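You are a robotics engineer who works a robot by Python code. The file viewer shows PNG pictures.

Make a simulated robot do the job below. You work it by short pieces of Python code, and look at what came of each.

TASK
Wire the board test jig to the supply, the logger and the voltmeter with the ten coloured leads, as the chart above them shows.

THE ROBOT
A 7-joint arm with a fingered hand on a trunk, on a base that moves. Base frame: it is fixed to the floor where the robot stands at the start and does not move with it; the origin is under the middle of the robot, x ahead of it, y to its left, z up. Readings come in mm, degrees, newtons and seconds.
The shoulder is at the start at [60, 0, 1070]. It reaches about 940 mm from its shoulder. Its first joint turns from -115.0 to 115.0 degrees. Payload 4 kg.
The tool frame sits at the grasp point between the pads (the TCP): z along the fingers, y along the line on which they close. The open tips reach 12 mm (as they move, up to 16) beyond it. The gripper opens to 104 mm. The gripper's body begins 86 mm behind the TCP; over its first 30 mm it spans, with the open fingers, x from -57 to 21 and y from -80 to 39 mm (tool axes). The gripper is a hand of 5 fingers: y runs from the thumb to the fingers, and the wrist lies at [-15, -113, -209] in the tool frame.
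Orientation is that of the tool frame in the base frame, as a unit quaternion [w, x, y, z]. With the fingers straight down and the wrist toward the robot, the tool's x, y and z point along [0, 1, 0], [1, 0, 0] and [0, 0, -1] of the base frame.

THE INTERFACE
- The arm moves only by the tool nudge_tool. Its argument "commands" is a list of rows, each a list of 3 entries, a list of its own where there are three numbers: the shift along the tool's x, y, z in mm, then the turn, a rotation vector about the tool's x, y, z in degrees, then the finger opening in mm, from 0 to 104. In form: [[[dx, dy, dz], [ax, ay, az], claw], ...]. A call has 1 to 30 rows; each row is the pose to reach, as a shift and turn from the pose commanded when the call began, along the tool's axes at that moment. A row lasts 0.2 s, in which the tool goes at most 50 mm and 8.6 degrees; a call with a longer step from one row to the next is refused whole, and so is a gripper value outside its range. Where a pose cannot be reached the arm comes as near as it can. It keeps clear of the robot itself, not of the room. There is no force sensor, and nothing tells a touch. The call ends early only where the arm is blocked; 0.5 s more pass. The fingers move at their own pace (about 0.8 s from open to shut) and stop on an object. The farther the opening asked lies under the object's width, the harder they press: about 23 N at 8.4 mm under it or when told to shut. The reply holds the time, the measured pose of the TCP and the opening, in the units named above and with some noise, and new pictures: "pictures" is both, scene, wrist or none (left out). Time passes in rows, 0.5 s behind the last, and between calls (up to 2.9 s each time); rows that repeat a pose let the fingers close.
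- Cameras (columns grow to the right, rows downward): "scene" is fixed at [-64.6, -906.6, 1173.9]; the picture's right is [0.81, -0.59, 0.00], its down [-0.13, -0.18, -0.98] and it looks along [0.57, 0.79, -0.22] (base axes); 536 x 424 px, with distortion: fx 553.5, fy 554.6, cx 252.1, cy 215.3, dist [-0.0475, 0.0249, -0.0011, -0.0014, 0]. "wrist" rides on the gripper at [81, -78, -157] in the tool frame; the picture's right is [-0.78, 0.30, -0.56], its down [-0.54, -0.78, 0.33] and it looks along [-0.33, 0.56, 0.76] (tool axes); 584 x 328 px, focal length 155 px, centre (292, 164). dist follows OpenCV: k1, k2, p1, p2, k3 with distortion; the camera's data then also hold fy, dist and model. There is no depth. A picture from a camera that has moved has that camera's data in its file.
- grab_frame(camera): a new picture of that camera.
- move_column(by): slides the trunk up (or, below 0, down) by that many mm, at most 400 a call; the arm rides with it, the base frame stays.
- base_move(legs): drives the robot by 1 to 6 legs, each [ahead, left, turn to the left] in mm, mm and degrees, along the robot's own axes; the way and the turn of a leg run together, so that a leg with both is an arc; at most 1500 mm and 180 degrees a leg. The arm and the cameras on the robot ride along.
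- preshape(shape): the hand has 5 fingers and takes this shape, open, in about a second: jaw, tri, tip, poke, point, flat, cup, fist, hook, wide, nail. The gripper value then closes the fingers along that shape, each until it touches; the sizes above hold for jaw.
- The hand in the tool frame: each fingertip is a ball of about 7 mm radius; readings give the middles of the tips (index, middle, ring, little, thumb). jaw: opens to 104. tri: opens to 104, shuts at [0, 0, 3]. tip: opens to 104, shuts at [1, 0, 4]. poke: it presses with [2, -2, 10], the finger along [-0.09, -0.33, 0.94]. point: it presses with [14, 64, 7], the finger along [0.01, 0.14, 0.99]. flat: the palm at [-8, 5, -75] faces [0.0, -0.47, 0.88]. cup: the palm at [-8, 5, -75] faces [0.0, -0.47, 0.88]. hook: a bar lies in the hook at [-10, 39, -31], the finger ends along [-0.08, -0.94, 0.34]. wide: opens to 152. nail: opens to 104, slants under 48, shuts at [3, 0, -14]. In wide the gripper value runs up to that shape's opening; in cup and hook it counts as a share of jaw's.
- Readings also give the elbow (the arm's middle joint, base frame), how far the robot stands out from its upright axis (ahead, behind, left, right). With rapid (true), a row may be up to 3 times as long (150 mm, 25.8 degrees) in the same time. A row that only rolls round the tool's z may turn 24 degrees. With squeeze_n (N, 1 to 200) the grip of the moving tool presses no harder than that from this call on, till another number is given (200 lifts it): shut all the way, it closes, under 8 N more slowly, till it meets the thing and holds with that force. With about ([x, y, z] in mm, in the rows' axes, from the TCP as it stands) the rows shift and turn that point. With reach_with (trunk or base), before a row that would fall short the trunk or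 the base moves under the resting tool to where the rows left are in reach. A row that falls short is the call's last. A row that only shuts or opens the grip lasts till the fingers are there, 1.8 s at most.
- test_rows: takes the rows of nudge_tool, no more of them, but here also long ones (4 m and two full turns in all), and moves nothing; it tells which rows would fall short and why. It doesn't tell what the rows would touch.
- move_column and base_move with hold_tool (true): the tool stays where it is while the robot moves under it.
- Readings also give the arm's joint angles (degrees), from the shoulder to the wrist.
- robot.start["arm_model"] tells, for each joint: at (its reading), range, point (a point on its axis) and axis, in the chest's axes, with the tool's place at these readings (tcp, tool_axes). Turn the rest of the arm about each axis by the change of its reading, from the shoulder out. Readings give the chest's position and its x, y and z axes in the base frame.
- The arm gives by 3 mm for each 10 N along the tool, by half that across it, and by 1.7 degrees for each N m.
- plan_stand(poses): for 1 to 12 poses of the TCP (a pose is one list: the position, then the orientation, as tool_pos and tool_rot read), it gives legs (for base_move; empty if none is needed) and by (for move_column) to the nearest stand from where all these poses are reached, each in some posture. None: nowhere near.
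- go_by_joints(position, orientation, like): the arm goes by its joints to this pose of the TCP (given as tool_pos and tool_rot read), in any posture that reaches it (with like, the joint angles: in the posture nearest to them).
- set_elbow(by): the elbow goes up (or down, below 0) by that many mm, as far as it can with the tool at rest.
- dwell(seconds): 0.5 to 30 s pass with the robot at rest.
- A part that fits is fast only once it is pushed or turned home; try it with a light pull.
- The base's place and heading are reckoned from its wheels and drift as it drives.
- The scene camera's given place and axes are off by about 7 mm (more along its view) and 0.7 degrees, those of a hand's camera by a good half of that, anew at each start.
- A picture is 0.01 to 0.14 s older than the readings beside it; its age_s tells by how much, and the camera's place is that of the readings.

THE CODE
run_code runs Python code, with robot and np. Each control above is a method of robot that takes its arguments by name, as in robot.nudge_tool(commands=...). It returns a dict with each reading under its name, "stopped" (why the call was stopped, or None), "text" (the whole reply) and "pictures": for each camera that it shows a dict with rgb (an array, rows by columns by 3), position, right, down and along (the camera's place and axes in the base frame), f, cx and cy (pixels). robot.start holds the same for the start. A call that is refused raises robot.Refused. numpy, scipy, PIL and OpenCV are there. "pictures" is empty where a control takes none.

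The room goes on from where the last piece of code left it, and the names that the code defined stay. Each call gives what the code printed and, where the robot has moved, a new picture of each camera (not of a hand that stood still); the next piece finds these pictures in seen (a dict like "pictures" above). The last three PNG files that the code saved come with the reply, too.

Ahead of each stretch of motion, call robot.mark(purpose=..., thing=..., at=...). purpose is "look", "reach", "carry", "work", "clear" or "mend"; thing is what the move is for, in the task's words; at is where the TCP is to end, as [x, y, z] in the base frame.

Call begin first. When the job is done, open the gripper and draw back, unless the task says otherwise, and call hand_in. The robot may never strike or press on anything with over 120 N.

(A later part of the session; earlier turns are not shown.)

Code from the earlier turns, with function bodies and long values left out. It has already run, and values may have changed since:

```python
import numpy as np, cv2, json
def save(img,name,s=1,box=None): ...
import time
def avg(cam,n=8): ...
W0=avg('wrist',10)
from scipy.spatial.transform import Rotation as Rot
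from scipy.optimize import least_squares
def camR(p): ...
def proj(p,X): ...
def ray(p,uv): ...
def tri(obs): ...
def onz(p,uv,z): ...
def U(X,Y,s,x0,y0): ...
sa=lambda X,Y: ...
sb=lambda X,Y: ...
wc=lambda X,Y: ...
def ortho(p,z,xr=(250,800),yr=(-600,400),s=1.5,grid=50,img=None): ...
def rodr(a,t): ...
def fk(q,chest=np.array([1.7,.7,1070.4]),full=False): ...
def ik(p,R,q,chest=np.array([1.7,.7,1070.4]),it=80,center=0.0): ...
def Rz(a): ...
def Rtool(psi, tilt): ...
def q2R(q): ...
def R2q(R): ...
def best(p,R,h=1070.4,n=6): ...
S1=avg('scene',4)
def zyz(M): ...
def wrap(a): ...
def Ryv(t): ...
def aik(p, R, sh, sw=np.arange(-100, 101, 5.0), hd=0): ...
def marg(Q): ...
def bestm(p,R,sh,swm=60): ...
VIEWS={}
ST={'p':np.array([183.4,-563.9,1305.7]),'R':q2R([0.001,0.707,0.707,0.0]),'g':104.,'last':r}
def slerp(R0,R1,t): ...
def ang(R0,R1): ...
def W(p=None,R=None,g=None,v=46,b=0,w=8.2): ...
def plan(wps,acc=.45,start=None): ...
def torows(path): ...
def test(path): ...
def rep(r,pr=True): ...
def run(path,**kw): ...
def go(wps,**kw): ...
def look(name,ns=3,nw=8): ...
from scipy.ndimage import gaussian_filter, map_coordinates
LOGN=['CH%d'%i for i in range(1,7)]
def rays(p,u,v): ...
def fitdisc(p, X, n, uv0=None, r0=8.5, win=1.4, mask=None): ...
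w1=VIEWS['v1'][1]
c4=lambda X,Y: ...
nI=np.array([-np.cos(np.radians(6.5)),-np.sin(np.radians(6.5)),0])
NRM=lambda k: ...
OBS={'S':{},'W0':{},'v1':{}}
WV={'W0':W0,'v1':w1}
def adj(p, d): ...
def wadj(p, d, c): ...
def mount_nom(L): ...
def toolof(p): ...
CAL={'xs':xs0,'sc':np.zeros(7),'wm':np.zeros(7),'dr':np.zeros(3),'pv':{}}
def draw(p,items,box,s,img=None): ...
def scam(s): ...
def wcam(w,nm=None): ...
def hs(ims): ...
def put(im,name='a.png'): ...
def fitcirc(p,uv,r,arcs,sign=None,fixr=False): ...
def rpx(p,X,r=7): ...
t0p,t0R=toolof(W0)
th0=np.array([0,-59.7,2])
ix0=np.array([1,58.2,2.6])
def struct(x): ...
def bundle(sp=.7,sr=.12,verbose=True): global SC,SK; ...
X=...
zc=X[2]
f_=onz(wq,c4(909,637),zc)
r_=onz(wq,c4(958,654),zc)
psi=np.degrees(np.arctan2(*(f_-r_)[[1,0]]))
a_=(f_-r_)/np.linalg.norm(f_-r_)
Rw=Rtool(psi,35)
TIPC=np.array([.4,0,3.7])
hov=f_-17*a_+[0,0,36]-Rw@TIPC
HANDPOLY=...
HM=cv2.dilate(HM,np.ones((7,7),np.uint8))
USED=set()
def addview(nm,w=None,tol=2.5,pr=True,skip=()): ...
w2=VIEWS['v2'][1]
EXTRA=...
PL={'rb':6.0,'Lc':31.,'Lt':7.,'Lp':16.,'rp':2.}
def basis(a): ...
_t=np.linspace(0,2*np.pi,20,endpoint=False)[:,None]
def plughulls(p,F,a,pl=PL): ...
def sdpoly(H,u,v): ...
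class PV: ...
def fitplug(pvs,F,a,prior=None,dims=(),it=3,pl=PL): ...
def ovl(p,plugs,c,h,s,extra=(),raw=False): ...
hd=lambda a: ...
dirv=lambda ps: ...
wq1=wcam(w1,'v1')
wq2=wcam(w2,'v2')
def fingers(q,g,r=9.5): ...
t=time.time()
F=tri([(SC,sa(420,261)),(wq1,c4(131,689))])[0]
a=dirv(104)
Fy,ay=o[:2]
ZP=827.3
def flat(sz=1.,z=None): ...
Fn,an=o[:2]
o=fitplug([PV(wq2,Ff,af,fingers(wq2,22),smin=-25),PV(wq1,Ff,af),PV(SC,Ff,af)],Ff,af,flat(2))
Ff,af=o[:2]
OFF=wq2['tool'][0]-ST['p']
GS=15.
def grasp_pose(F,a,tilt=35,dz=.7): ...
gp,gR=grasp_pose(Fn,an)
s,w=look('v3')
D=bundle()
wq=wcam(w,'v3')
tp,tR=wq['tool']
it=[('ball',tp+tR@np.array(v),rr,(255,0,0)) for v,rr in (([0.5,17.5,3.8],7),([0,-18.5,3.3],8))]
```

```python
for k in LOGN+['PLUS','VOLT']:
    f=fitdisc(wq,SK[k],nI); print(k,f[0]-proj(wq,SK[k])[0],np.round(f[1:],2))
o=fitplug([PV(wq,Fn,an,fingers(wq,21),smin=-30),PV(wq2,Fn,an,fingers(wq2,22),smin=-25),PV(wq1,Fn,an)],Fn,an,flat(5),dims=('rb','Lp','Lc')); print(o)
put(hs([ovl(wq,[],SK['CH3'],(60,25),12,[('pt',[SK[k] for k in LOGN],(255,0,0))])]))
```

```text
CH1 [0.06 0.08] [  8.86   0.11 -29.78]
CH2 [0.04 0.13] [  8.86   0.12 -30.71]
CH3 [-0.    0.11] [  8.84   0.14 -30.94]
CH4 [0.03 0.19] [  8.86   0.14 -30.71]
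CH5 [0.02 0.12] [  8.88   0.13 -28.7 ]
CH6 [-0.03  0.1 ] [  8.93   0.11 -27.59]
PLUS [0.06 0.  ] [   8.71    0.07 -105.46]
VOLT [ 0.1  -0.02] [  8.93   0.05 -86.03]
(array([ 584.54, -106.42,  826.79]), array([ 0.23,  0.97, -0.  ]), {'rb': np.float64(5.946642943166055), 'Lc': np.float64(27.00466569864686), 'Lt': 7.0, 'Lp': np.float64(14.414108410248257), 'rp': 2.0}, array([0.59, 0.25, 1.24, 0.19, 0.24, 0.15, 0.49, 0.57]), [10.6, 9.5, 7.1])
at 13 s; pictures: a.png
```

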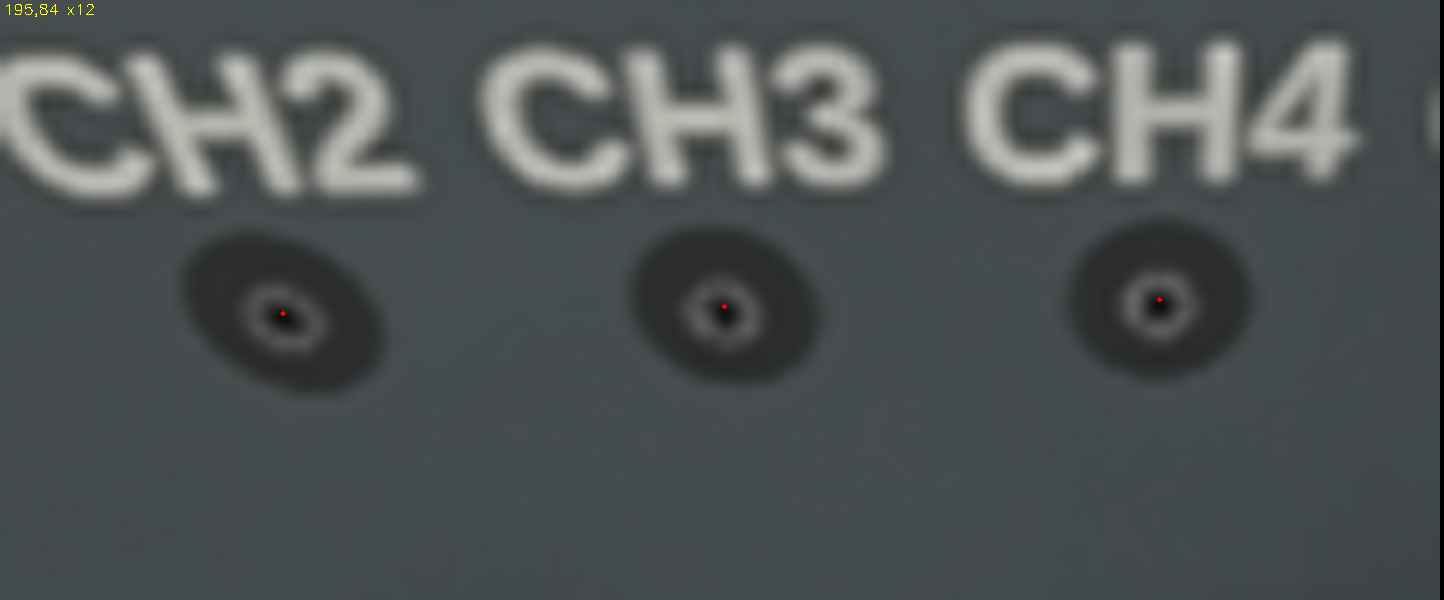

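```python
def addview(nm,w=None,tol=2.5,pr=True,skip=()):
    w=VIEWS[nm][1] if w is None else w; q=wcam(w); o={}
    for k,X in SK.items():
        if k in USED or k in skip: continue
        d=X-q['position']; dep=d@camR(q)[:,2]
        if dep<60 or -(d@NRM(k))/np.linalg.norm(d)<.2: continue
        uv=proj(q,X)[0]
        if not(8<uv[0]<576 and 8<uv[1]<320) or HM[int(uv[1]),int(uv[0])]: continue
        f=fitdisc(q,X,NRM(k))
        if f is None: continue
        ok=np.linalg.norm(f[0]-uv)<tol and 7.6<f[1]<10 and f[2]<(.16 if k in LOGN else .1) and f[3]<-18
        if ok: o[k]=f[0]
    if pr: print(nm,list(o))
    WV[nm]=w; OBS[nm]=o
addview('v3'); D=bundle(verbose=False)
r=run([(ST['p'],ST['R'],0.)])
robot.mark(purpose='carry',thing='white lead plug to logger CH4',at=[float(v) for v in SK['CH4']+16*nI])
r=go([W(ST['p']+[0,0,25],None,0,v=10)])
s,w=look('v4'); addview('v4'); D=bundle(); wq=wcam(w,'v4'); print(wq['tool'][0]-ST['p'])
tp,tR=wq['tool']; a=tR@np.array([np.cos(np.radians(35)),0,np.sin(np.radians(35))]); F=tp+tR@TIPC+GS*a-[0,0,1]
put(hs([ovl(wq,[(F,a)],F-10*a,36,10),ovl(scam(s),[(F,a)],F,36,10)]))
```

```text
v3 ['PLUS', 'MINUS', 'CH1', 'CH2', 'CH3', 'CH4', 'CH5', 'CH6', 'VOLT', 'COM']
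t=14.1 cmd=[ 580.6 -123.9  830.7] d=[ 0.3 -0.7  0.3] dr=[ 0.3  0.4 -0.2] gw=7.0 idx=[1.5 9.  3.7] th=[  0.5 -12.3   2.9] q=[   3   78   -1   96  149   44 -125] ch=1270.1 
t=15.3 cmd=[ 580.6 -123.9  855.7] d=[-1.8  0.5  0.3] dr=[ 0.1  0.2 -0. ] gw=3.9 idx=[1.7 3.5 2.1] th=[ 1.1 -4.5  0.6] q=[   2   74   -2   99  149   44 -124] ch=1271.4 
v4 ['PLUS', 'MINUS', 'CH1', 'CH2', 'CH3', 'CH4', 'CH5', 'CH6', 'VOLT', 'COM']
xs [ 427.73 -121.73  846.58    5.64  650.78  -99.75  905.83] sd [0.68 0.69 0.62 0.17 0.69 0.65 0.67]
sc [-3.26  1.12  3.15 -0.09 -0.27 -0.01  0.1 ] [2.94 0.91 1.83 0.05 0.17 0.06 0.18]
wm [-0.71 -1.72 -8.75  0.25  0.43  0.42 -0.08] [0.55 0.66 0.77 0.13 0.1  0.15 0.16]
dr [ 0.97 -1.9  -0.08]
S 20 rms 0.04 
W0 18 rms 0.03 [ 0.03 -0.06  0.29 -0.05  0.03 -0.01]
v1 20 rms 0.03 [ 1.29 -0.03 -0.03  0.13 -0.06 -0.04]
v2 9 rms 0.04 [-0.96  0.16 -0.2  -0.    0.    0.04]
v3 10 rms 0.06 [-0.22 -0.5   0.14 -0.03 -0.02 -0.03]
v4 10 rms 0.06 [ 0.05  0.38 -0.18 -0.05  0.   -0.03]
extra 8 rms 0.57 
[-0.46  0.22  1.17]
at 16 s; pictures: scene, wrist, a.png
```

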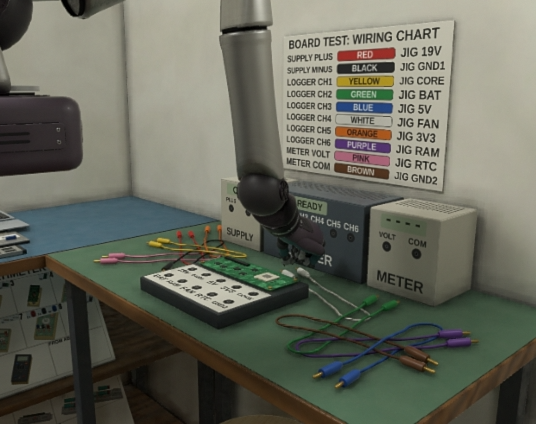

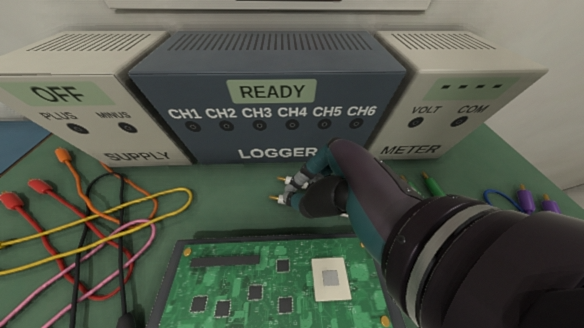

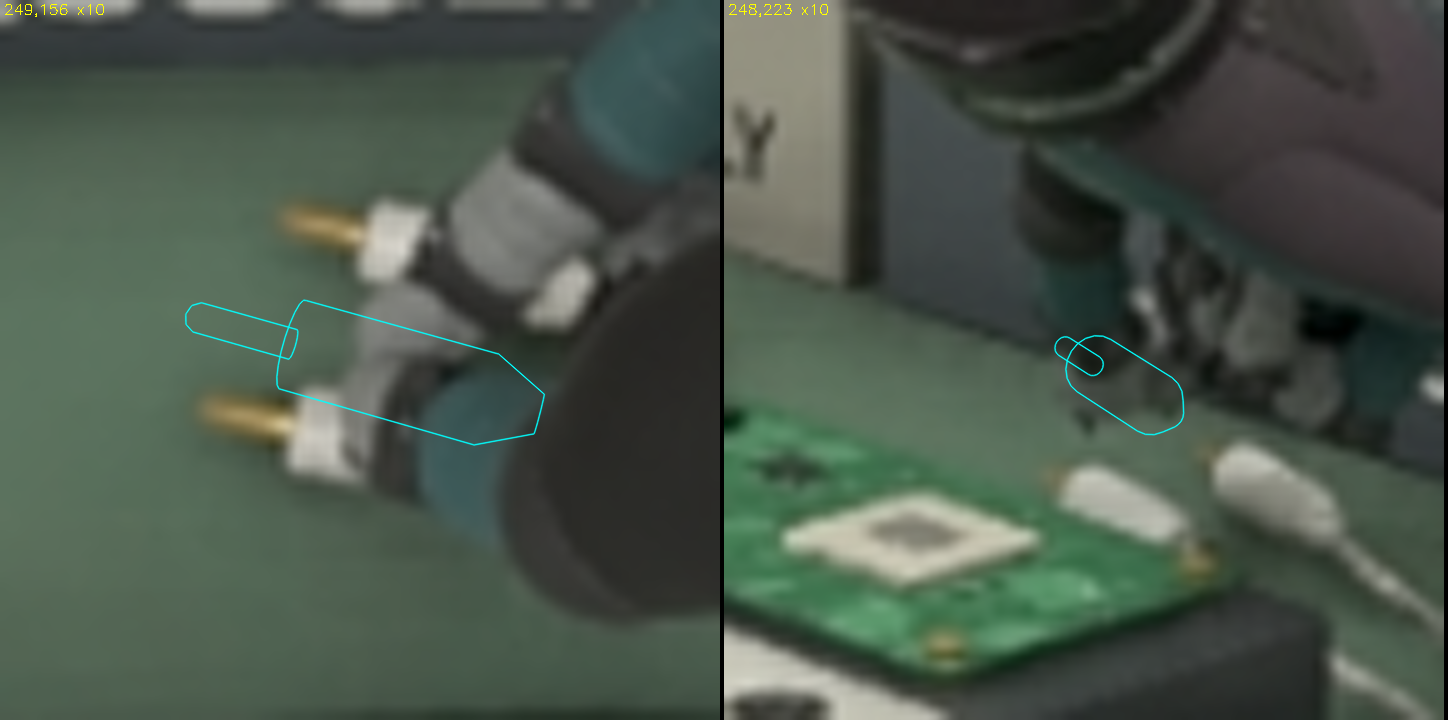

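```python
for nm in ('v1','v2','v3','v4'):
    w=VIEWS[nm][1]; L=w['log']; print(nm,'MP',L['R'].T@(w['position']-L['p']),'MP(cmd)',L['cR'].T@(w['position']-L['cp']),'pv',CAL['pv'][nm][:3],'toolof-cmd',toolof(w)[0]-L['cp'],'read-cmd',L['p']-L['cp'],np.degrees(Rot.from_matrix(toolof(w)[1]@L['cR'].T).as_rotvec()))
def enh(p,c,h,s,gam=.55):
    uv=proj(p,c)[0]; x0,y0=int(uv[0]-h),int(uv[1]-h); I=p['rgbf'][y0:y0+2*h,x0:x0+2*h]; I=np.clip((I-I.min())/(np.percentile(I,98)-I.min()),0,1)**gam*255
    im=cv2.resize(I.astype(np.uint8),None,fx=s,fy=s,interpolation=cv2.INTER_LANCZOS4); cv2.putText(im,f'{x0},{y0} x{s}',(3,14),0,.5,(255,255,0),1); return im
S4=avg('scene',10)
put(hs([enh(scam(VIEWS['v1'][0]),VIEWS['v1'][0]['log']['cp'],26,10),enh(scam(VIEWS['v2'][0]),VIEWS['v2'][0]['log']['cp'],26,10),enh(scam(S4),ST['p'],26,10)]))
put(hs([enh(scam(S1),t0p+t0R@th0,26,14),enh(scam(S1),t0p+t0R@ix0,26,14)]),'b.png')
```

```text
v1 MP [  80.54  -79.22 -156.27] MP(cmd) [  81.57  -78.35 -157.56] pv [ 1.29 -0.03 -0.03] toolof-cmd [-0.15 -0.14  1.74] read-cmd [0.7 0.6 1.5] [-0.04 -0.02  0.06]
v2 MP [  82.02  -77.84 -157.03] MP(cmd) [  82.04  -76.79 -156.05] pv [-0.96  0.16 -0.2 ] toolof-cmd [0.81 0.16 0.36] read-cmd [ 0.02  0.13 -1.31] [-0.15  0.22 -0.03]
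v3 MP [  81.27  -78.17 -156.02] MP(cmd) [  82.04  -76.89 -158.3 ] pv [-0.22 -0.5   0.14] toolof-cmd [ 0.5  -0.31  2.25] read-cmd [ 0.26 -0.75  1.93] [ 0.17  0.21 -0.09]
v4 MP [  81.24  -76.54 -157.09] MP(cmd) [  81.58  -77.93 -157.53] pv [ 0.05  0.38 -0.18] toolof-cmd [-0.51 -0.16  1.35] read-cmd [-1.84  0.45  0.33] [ 0.14  0.22 -0.13]
at 16 s; pictures: a.png, b.png
```

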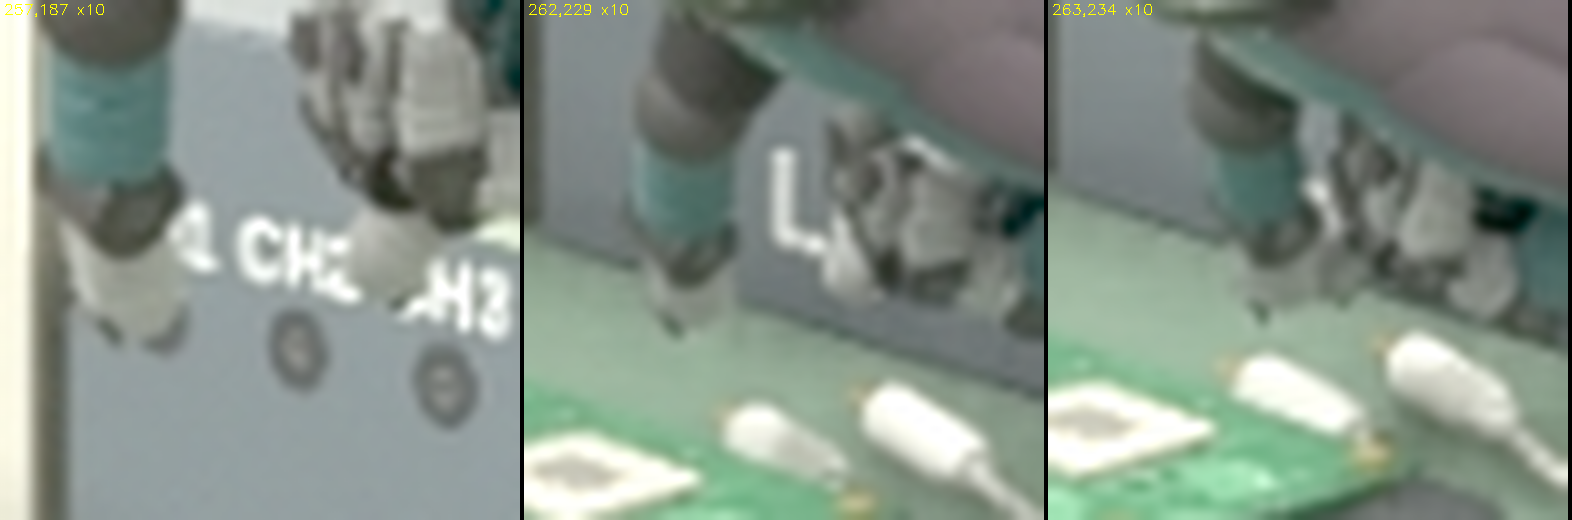

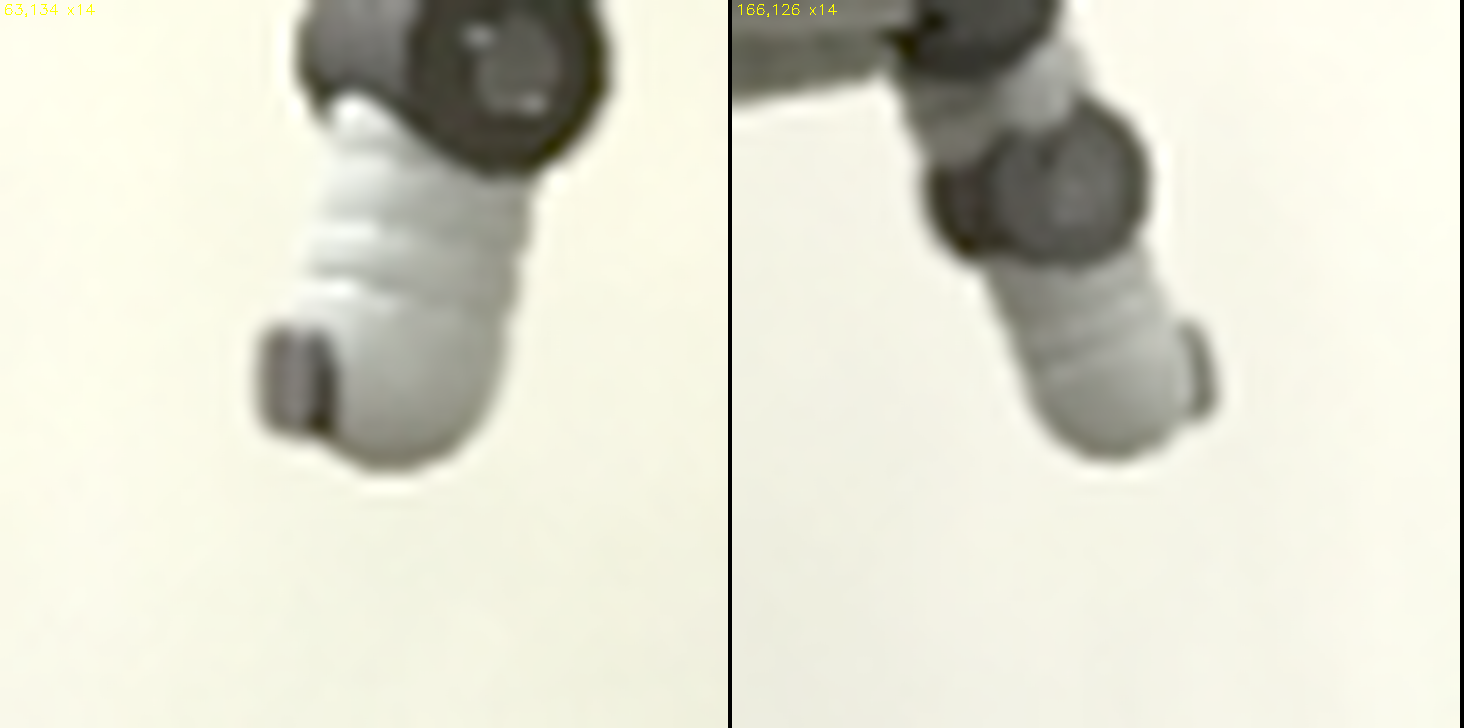

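```python
s4=scam(S4)
F=onz(wq,U(295,428,10,249,156),826.9); a=dirv(82)
o=fitplug([PV(wq,F,a,fingers(wq,0),smin=-7),PV(s4,F,a,smin=-30)],F,a,flat(1,826.9)); print(o[0],hd(o[1]),o[3:]); Fn,an=o[:2]
F=onz(wq,U(368,238,10,249,156),826.9); a=dirv(77)
o=fitplug([PV(wq,F,a,fingers(wq,0),smin=-7),PV(s4,F,a)],F,a,flat(1,826.9)); print(o[0],hd(o[1]),o[3:]); Ff,af=o[:2]
put(hs([ovl(wq,[(Fn,an),(Ff,af)],Fn-10*an,30,10),ovl(s4,[(Fn,an),(Ff,af)],Ff,30,10)]),'b.png')
ZP=826.9
def grasp_pose(F,a,tilt=35,dz=0,roll=0):
    R=Rtool(hd(a),tilt); R=Rot.from_rotvec(np.radians(roll)*dirv(hd(a))).as_matrix()@R
    c=F-GS*dirv(hd(a)); c[2]=ZP+dz; return c-R@TIPC,R
gp,gR=grasp_pose(Fn,an,35,-1.0,-3); print(gp,(gR@[0,1,0]))
OFF=np.array([-.3,0,0])
robot.mark(purpose='mend',thing='white lead plug',at=[float(v) for v in gp])
r=go([W(gp-OFF+[0,0,16],gR,20,v=8,b=5),W(gp-OFF,gR,20,v=6)])
s,w=look('v5'); addview('v5',pr=False); D=bundle(verbose=False); wq=wcam(w,'v5'); tp,tR=wq['tool']; print(tp-ST['p'],'tip centre',tp+tR@TIPC)
it=[('ball',tp+tR@np.array(v),rr,(255,0,0)) for v,rr in (([0.5,17,3.8],7),([0,-18,3.3],8))]
put(hs([ovl(wq,[(Fn,an),(Ff,af)],Fn-10*an,30,10,it),ovl(scam(s),[(Fn,an),(Ff,af)],Fn,30,10,it)]))
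```

```text
[ 583.76 -106.05  826.66] 82.2851476645612 (array([0.32, 0.25, 0.45, 0.51, 0.23]), [10.2, 10.6])
[ 615.16 -114.05  827.22] 79.00545807219892 (array([0.41, 0.29, 0.4 , 0.39, 0.22]), [7.3, 11.5])
[ 581.27 -123.32  828.7 ] [ 0.99 -0.13  0.05]
t=16.9 cmd=[ 581.6 -123.3  828.7] d=[-0.7 -0.4  3.8] dr=[0.1 0.4 0.1] gw=21.3 idx=[-0.6 15.6  4.1] th=[  1.2 -17.8   2.3] q=[   4   79   -2   94  143   47 -126] ch=1272.3 
[-0.65 -0.85  4.04] tip centre [ 581.39 -121.75  829.95]
at 17 s; pictures: scene, wrist, b.png, a.png
```

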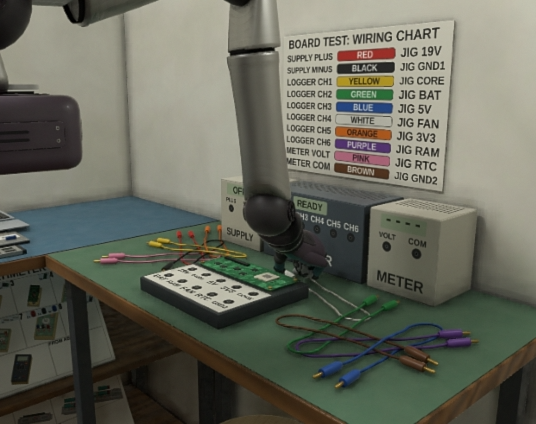

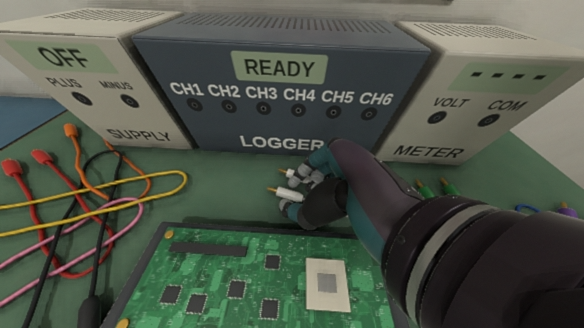

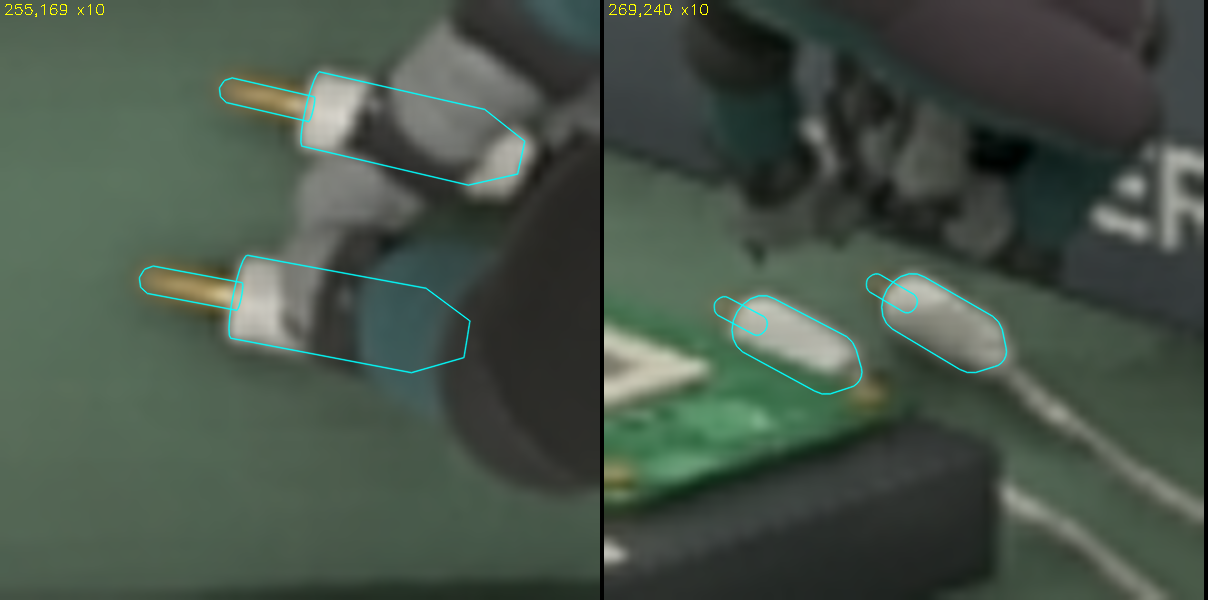

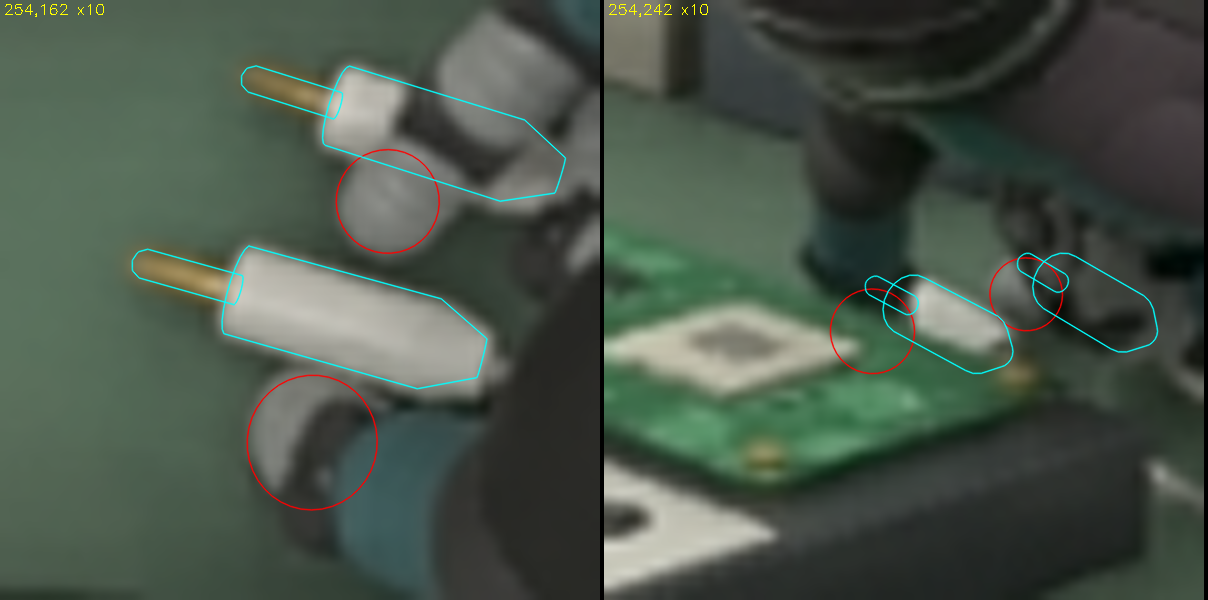

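```python
p=ST['p']+[0,0,2.0]
r=run([(p,ST['R'],20.),(p,ST['R'],0.),(p,ST['R'],0.)],squeeze_n=5)
r=go([W(ST['p']+[0,0,20],None,0,v=8)])
s,w=look('v6'); addview('v6',pr=False); D=bundle(verbose=False); wq=wcam(w,'v6'); print(wq['tool'][0]-ST['p'])
tp,tR=wq['tool']; a=tR@np.array([np.cos(np.radians(35)),0,np.sin(np.radians(35))]); F=tp+tR@TIPC+GS*a-[0,0,3]
put(hs([ovl(wq,[(F,a)],F-10*a,30,10),ovl(scam(s),[(F,a)],F,30,10)]))
```

```text
t=18.8 cmd=[ 581.6 -123.3  830.7] d=[0.2 0.1 1.1] dr=[ 0.2  0.3 -0. ] gw=7.9 idx=[1.4 8.2 4.4] th=[  2.  -12.8   2.7] q=[   4   79   -2   94  143   47 -126] ch=1272.1 
t=20.2 cmd=[ 581.6 -123.3  850.7] d=[0.7 0.1 0.9] dr=[ 0.2  0.3 -0. ] gw=0.3 idx=[2.  3.8 3.5] th=[-0.8 -7.1  3.4] q=[   4   76   -2   97  143   47 -126] ch=1273.4 
[0.25 0.14 0.72]
at 20 s; pictures: scene, wrist, a.png
```

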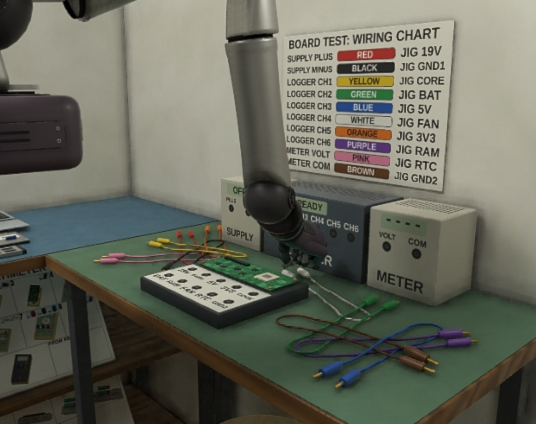

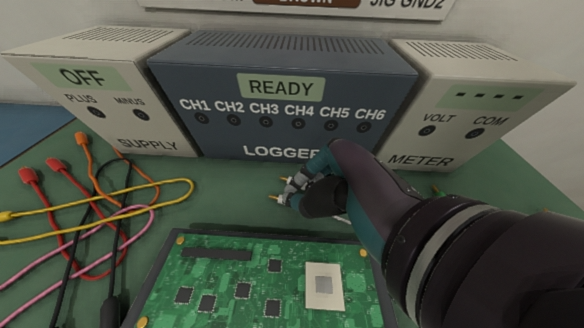

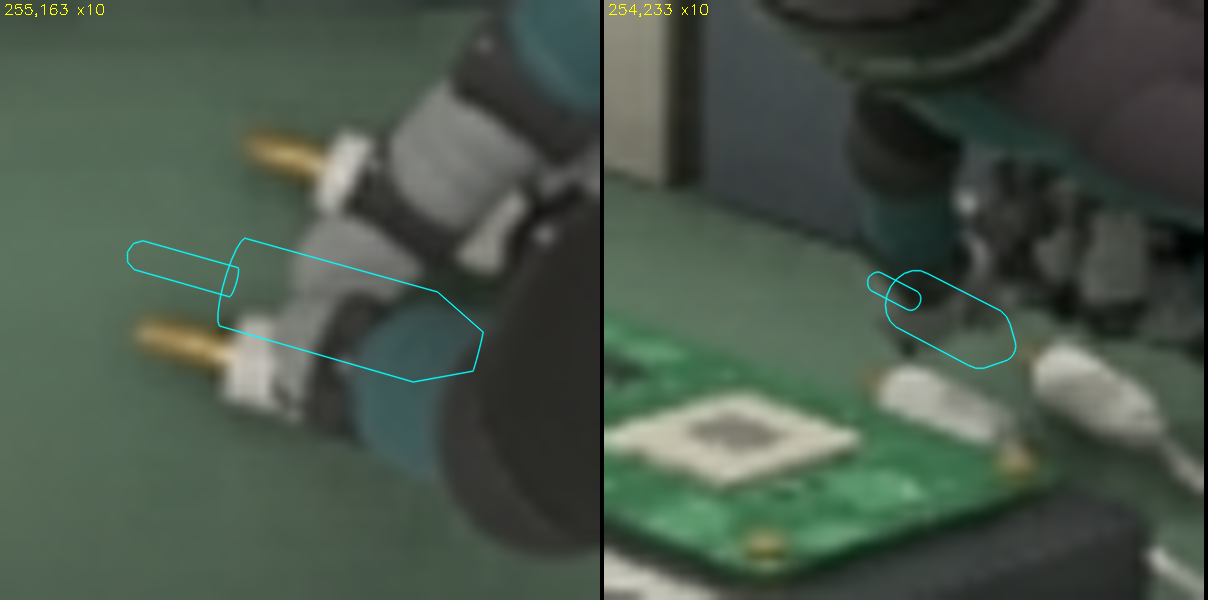

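```python
robot.mark(purpose='mend',thing='white lead plug',at=[580,-122,860])
r=go([W([556,-122,885],Rtool(82,12),30,v=25)],squeeze_n=200)
r=robot.preshape(shape='nail'); ST['g']=104.; rep(r); print(r['fingertips'])
r=run([(ST['p']+[0,0,-2],ST['R'],50.),(ST['p']+[3,0,-5],ST['R'],24.),(ST['p']+[8,0,-10],ST['R'],22.),(ST['p']+[14,0,-16],ST['R'],22.),(ST['p']+[20,0,-22],ST['R'],22.)]); print(r['fingertips'])
s,w=look('v7',8,8); addview('v7',pr=False); D=bundle(verbose=False); wq=wcam(w,'v7'); tp,tR=wq['tool']
put(hs([enh(wq,tp+tR@[0,5,-15],40,10,.7),enh(scam(s),tp+tR@[0,5,-15],40,10)]))
```

```text
t=22.1 cmd=[ 556. -122.  885.] d=[ 0.8 -0.4 -1.3] dr=[-0.   0.3  0. ] gw=28.6 idx=[ 0.2 21.9  4.2] th=[ -0.3 -22.3   2.8] q=[ -20   64  -16  107  164   30 -133] ch=1269.1 
t=23.0 cmd=[ 556. -122.  885.] d=[ 0.9 -0.5 -1.5] dr=[-0.   0.3  0. ] gw=94.9 idx=[ 0.3 53.8  4. ] th=[  0.2 -59.    1.8] q=[ -20   64  -16  107  164   30 -133] ch=1269.1 
[[0.3, 53.8, 4.0], [-8.0, -4.2, -46.8], [-24.8, -6.9, -55.4], [-36.3, -8.9, -62.9], [0.2, -59.0, 1.8]]
t=24.7 cmd=[ 576. -122.  863.] d=[0.5 1.6 2.3] dr=[-0.   0.3  0. ] gw=26.6 idx=[  2.7  18.5 -13.7] th=[  2.6 -20.3 -14.8] q=[ -24   70  -22  101  159   30 -122] ch=1269.9 
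[[2.7, 18.5, -13.7], [-9.3, -4.8, -47.3], [-24.8, -7.4, -56.6], [-35.8, -8.3, -61.4], [2.6, -20.3, -14.8]]
at 25 s; pictures: scene, wrist, a.png
```

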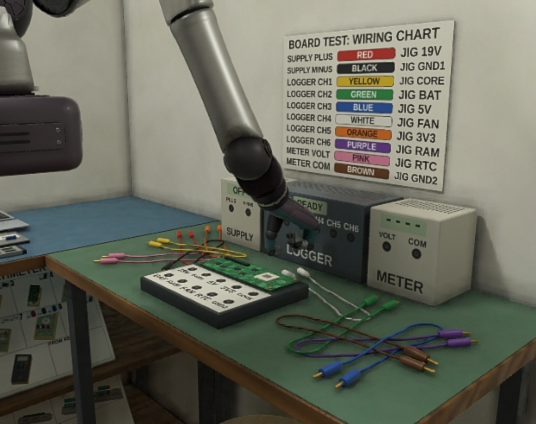

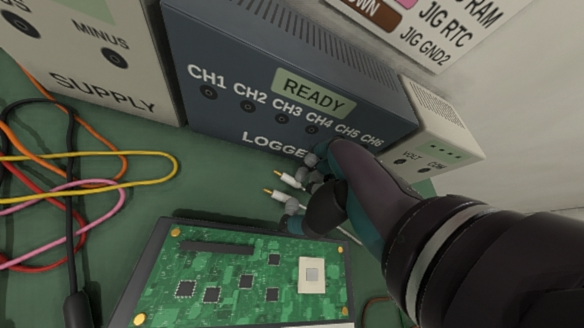

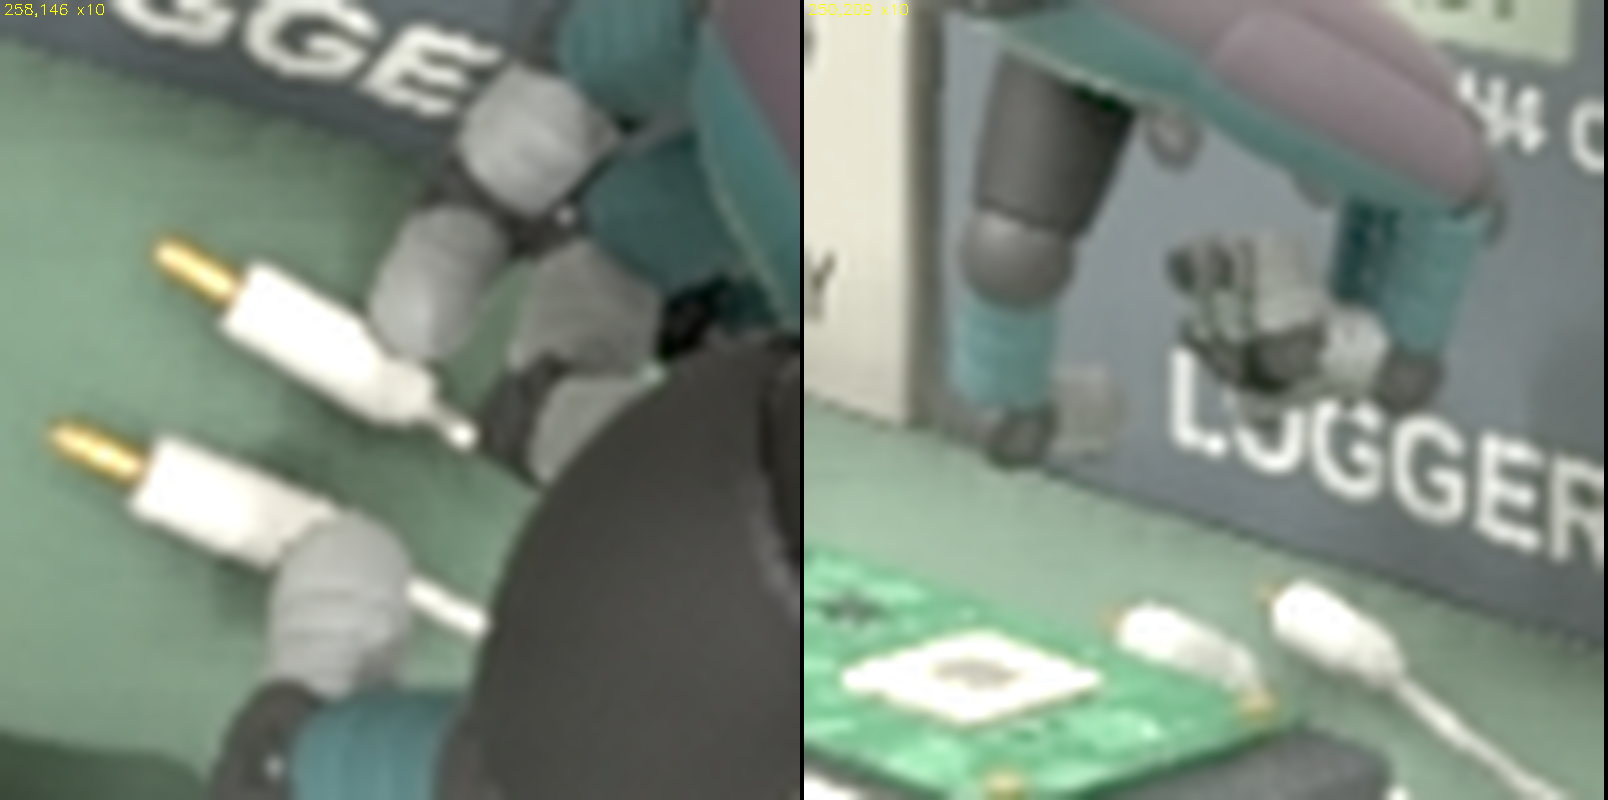

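```python
def intool(c,tp,tR):
    q=dict(c); q['position']=tR.T@(c['position']-tp); q['right'],q['down'],q['along']=(tR.T@camR(c)).T; return q
w0q=wadj(wadj(W0,CAL['pv']['W0'],t0p),np.r_[CAL['dr'][:2],0,0,0,CAL['dr'][2]],np.zeros(3))
cS1=intool(scam(S1),*toolof(w0q)); s7=scam(VIEWS['v7'][0]); c7=intool(s7,*wq['tool']); cw=intool(wq,*wq['tool'])
c2=intool(scam(VIEWS['v2'][0]),*wcam(VIEWS['v2'][1],'v2')['tool'])
f7=lambda X,Y:U(X-804,Y,10,250,209); f1=lambda X,Y:U(X,Y,6,30,0); fw=lambda X,Y:U(X,Y,10,258,146)
def onplane(c,uv,ax,val): d=ray(c,uv); return c['position']+d*(val-c['position'][ax])/d[ax]
print('little PIP',tri([(cS1,f1(927,680)),(c7,f7(1410,378)),(c2,U(1340-814,408,9,255,215))])[0])
print('little DIP',tri([(cS1,f1(797,695)),(c7,f7(1293,350))])[0])
print('middle DIP',tri([(cS1,f1(740,775)),(cw,fw(535,430))]))
print('thumb IP',tri([(c7,f7(1020,432)),(cw,fw(280,750))]))
print('thumb ball',tri([(c7,f7(1085,410)),(cw,fw(342,582))]))
print('index ball',onplane(cw,fw(422,308),0,2.7),'index DIP',onplane(cw,fw(500,215),0,4))
mk=[('pt',[wq['position']],(255,0,0))]
put(hs([ovl(s7,[],wq['position'],40,7,mk),draw(scam(S1),[('pt',[W0['position']],(255,0,0))],(0,0,100,80),7)]))
```

```text
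little PIP [-49.48  16.86 -42.16]
little DIP [-28.2    5.36 -39.6 ]
middle DIP (array([-10.81,   4.65, -26.21]), [array([ 0.22, -0.2 ]), array([-0.2 ,  0.16])])
thumb IP (array([  0.84, -36.56, -13.16]), [array([-0.91,  0.34]), array([ 1.21, -1.26])])
thumb ball (array([  2.21, -19.7 , -15.56]), [array([ 0.2, -0.1]), array([-0.26,  0.27])])
index ball [  2.7   17.84 -15.61] index DIP [  4.    26.16 -29.57]
at 25 s; pictures: a.png
```

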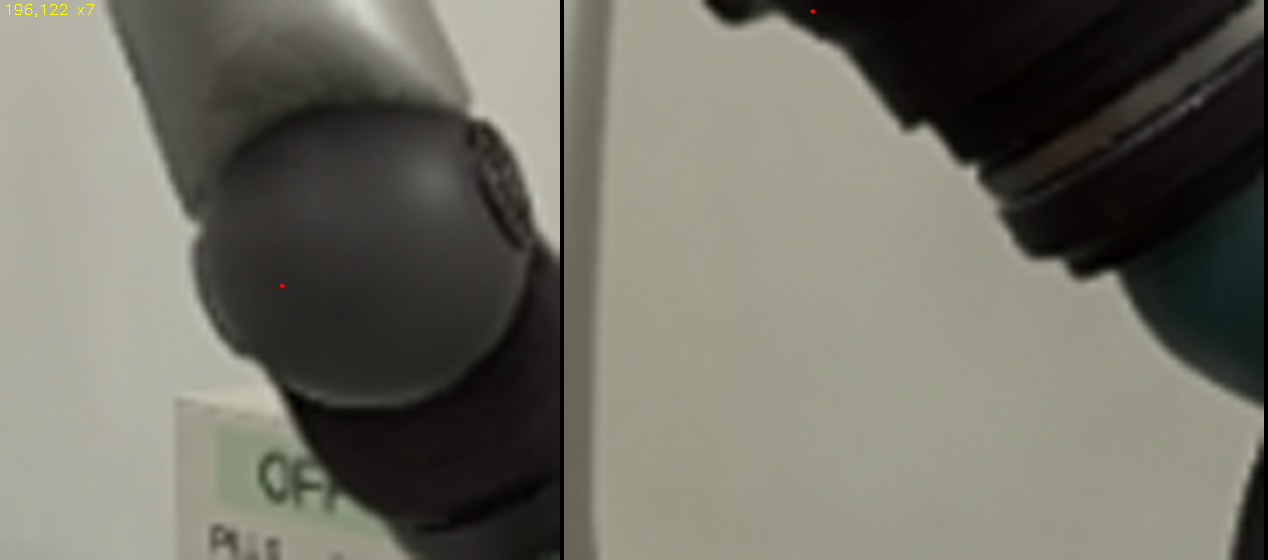

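```python
for nm,(F,a) in (('n',(Fn,an)),('f',(Ff,af))):
    o=fitplug([PV(wq,F,a,[(tp+tR@np.array([2.5,y,-15]),10) for y in (-20,18)],smin=-28),PV(s7,F,a,smin=-25)],F,a,flat(1,826.9)); print(o[0],hd(o[1]),o[3:])
    if nm=='n': Fn,an=o[:2]
    else: Ff,af=o[:2]
wq1=wcam(w1,'v1')
print('jig corners',[onz(wq1,c4(*p),845.5).round(1) for p in ((668,675),(1083,714),(412,1108))])
print('edge',[onz(wq1,np.array(p),820.9).round(1) for p in ((20,314),(150,315.5),(300,317),(390,317.5))], [onz(SC,U(*p,3,0,0),820.9).round(1) for p in ((150,768),(600,990),(1100,1255))])
gp=Fn-17*an; gp[2]=822
for t_ in (0,4,8):
    print(t_,test(plan([W(gp+[0,0,15],Rtool(hd(an),t_)),W(gp,Rtool(hd(an),t_))]))[:300])
Q,E,sw=aik(gp,Rtool(82,2),np.array([61.5,-202,1271]),np.arange(-60,61,15.)); print(np.c_[sw,Q].round())
```

```text
[ 582.59 -106.78  826.73] 83.53852867481223 (array([0.24, 0.25, 0.41, 0.26, 0.23]), [10.9, 17.0])
[ 614.85 -114.36  826.84] 77.65724766791067 (array([0.26, 0.23, 0.33, 0.27, 0.23]), [9.2, 11.2])
jig corners [array([517. ,  -0.5, 845.5]), array([ 543.2, -226.1,  845.5]), array([325.4, -17.9, 845.5])]
edge [array([271. ,  69.5, 820.9]), array([287. , -96.5, 820.9]), array([ 309.6, -327.5,  820.9]), array([ 326.2, -492.5,  820.9])] [array([249. , 291.2, 820.9]), array([ 321.5, -229. ,  820.9]), array([ 352.1, -537. ,  820.9])]
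0 every row is in reach
fingertips at the last pose, as now bent (base frame): [[599.0, -123.0, 837.0], [576.0, -132.0, 871.0], [571.0, -148.0, 879.0], [569.0, -159.0, 885.0], [561.0, -120.0, 838.0]]
4 every row is in reach
fingertips at the last pose, as now bent (base frame): [[599.0, -124.0, 837.0], [576.0, -136.0, 870.0], [571.0, -152.0, 877.0], [569.0, -163.0, 882.0], [561.0, -121.0, 838.0]]
8 every row is in reach
fingertips at the last pose, as now bent (base frame): [[599.0, -125.0, 837.0], [575.0, -139.0, 869.0], [570.0, -155.0, 875.0], [568.0, -167.0, 879.0], [561.0, -122.0, 838.0]]
[[ -60.  -50.   92.  -48.   94.  149.   31.  -81.]
 [ -45.  -42.   84.  -38.   94.  157.   25. -102.]
 [ -30.  -32.   78.  -26.   94.  171.   22. -129.]
 [ -15.  -21.   74.  -13.   94. -172.   22. -158.]
 [   0.  -10.   73.    0.   94. -158.   25.  176.]
 [  15.    1.   74.   13.   94. -149.   30.  154.]
 [  30.   12.   78.   26.   94. -145.   36.  137.]
 [  45.   21.   84.   38.   94. -144.   43.  123.]
 [  60.   29.   92.   48.   94. -146.   49.  111.]
 [ -60.  -50.   92.  -48.   94.  -31.  -31.   99.]
 [ -45.  -42.   84.  -38.   94.  -23.  -25.   78.]
 [ -30.  -32.   78.  -26.   94.   -9.  -22.   51.]
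 [ -15.  -21.   74.  -13.   94.    8.  -22.   22.]
 [   0.  -10.   73.    0.   94.   22.  -25.   -4.]
 [  15.    1.   74.   13.   94.   31.  -30.  -26.]
 [  30.   12.   78.   26.   94.   35.  -36.  -43.]
 [  45.   21.   84.   38.   94.   36.  -43.  -57.]
 [  60.   29.   92.   48.   94.   34.  -49.  -69.]]
at 25 s; pictures: scene, wrist
```

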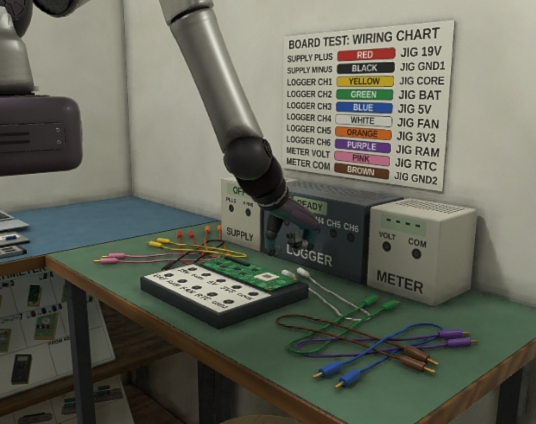

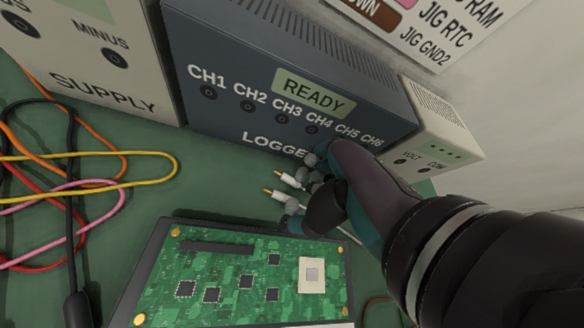

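```python
GS=19.; NAILC=np.array([2.5,-.7,-15.]); ZT=820.9
ps=hd(an); c=Fn-GS*an; yd=dirv(ps-90); print(c,(Ff-GS*af-c)@yd)
IX50=np.array([.5,32,3.8]); OFF=np.array([0,0,.9])
RA=Rtool(50,4); RC=Rtool(ps,2)
gap=c+15.7*yd
def at(p,z): return np.array([p[0],p[1],z])
pA=at(gap,852)-RA@IX50-OFF; pB=at(gap,832)-RA@IX50-OFF; pC=at(c+32*yd,832)-RC@IX50-OFF
pD=at(c,830.5)-RC@NAILC-OFF
path=plan([W(pA,RA,50,b=5),W(pB,RA,50,v=10,b=3),W(pC,RC,50,v=12)])
print(len(path),test(path)[:60],pC,pD)
r=run(path)
r=run([(pC,RC,34.),(pC,RC,20.),(pC+(pD-pC)*.15,RC,20.),(pC+(pD-pC)*.5,RC,20.),(pC+(pD-pC)*.85,RC,20.),(pD,RC,20.)])
s,w=look('v8',6,8); addview('v8',pr=False); D=bundle(verbose=False); wq=wcam(w,'v8'); tp,tR=wq['tool']; print(tp-ST['p'],'tip centre',tp+tR@NAILC)
put(hs([ovl(wq,[(Fn,an),(Ff,af)],Fn-15*an,36,10),ovl(scam(s),[],Fn,36,10)]))
```

```text
[ 580.46 -125.66  826.85] 30.95813648748027
14 every row is in reach
fingertips at the last pose, as now be [ 580.39 -126.28  834.88] [ 580.93 -127.7   814.52]
t=28.2 cmd=[ 580.4 -126.3  834.9] d=[-0.2  2.3  2. ] dr=[-0.1  0.4 -0.1] gw=49.6 idx=[  0.5  31.9 -13.1] th=[  0.3 -31.6 -14.1] q=[-51  90 -51  97 145  33 -79] ch=1269.2 
t=30.9 cmd=[ 580.9 -127.7  814.5] d=[2.5 1.6 6.1] dr=[ 0.2 -0.6 -0. ] gw=21.0 idx=[  3.5  16.6 -15.3] th=[  3.3 -17.7 -15. ] q=[-51  94 -51  95 150  34 -80] ch=1268.9 
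[1.15 1.17 6.25] tip centre [ 581.44 -124.54  835.85]
at 31 s; pictures: scene, wrist, a.png
```

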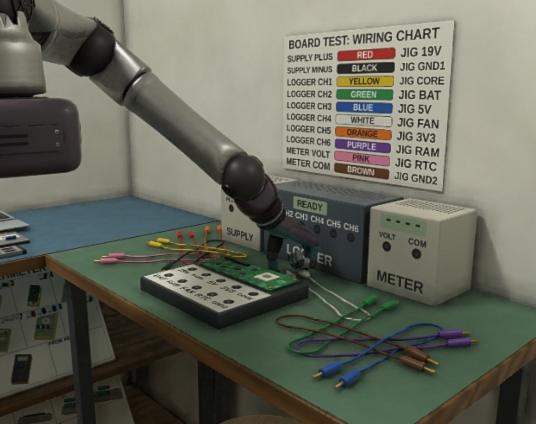

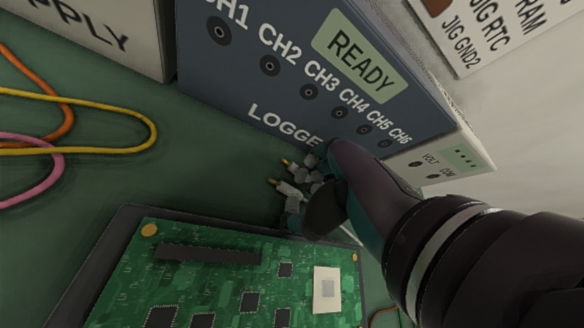

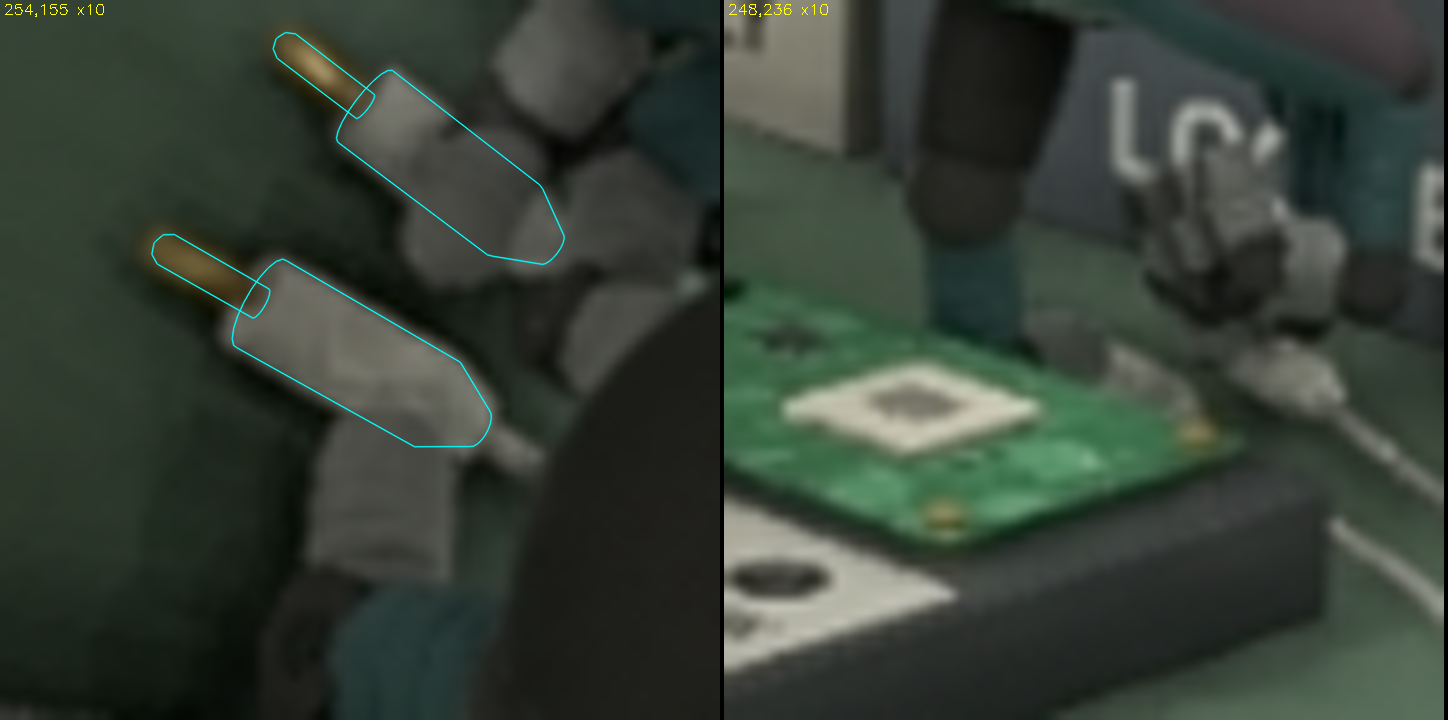

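```python
robot.mark(purpose='mend',thing='white lead plug',at=[float(v) for v in pD])
def tcp(cen,z,R): return at(cen,z)-R@NAILC-OFF
cb=c-25*an+3*yd; cf=c+1*yd
path=plan([W(tcp(c+1*yd,841,RC),RC,20,v=12,b=3),W(tcp(cb,841,RC),RC,19,v=14,b=4),W(tcp(cb,832.5,RC),RC,19,v=6,b=2),W(tcp(cf,832.3,RC),RC,19,v=8,b=1),W(tcp(cf,829.8,RC),RC,19,v=3)])
print(len(path)); r=run(path)
s,w=look('v9',6,8); addview('v9',pr=False); D=bundle(verbose=False); wq=wcam(w,'v9'); tp,tR=wq['tool']; print(tp-ST['p'],'tip centre',tp+tR@NAILC)
put(hs([ovl(wq,[(Fn,an),(Ff,af)],Fn-5*an+10*yd,36,10),ovl(scam(s),[],Fn,36,10)]))
```

```text
8
t=33.1 cmd=[ 581.9 -127.8  813.8] d=[ 1.9 -1.   1.3] dr=[ 0.1  0.3 -0.3] gw=19.8 idx=[  3.   16.  -14.5] th=[  1.9 -17.6 -14.8] q=[-50  94 -50  94 148  34 -80] ch=1267.5 
[0.55 0.19 1.94] tip centre [ 582.05 -125.63  830.84]
at 34 s; pictures: scene, wrist, a.png
```

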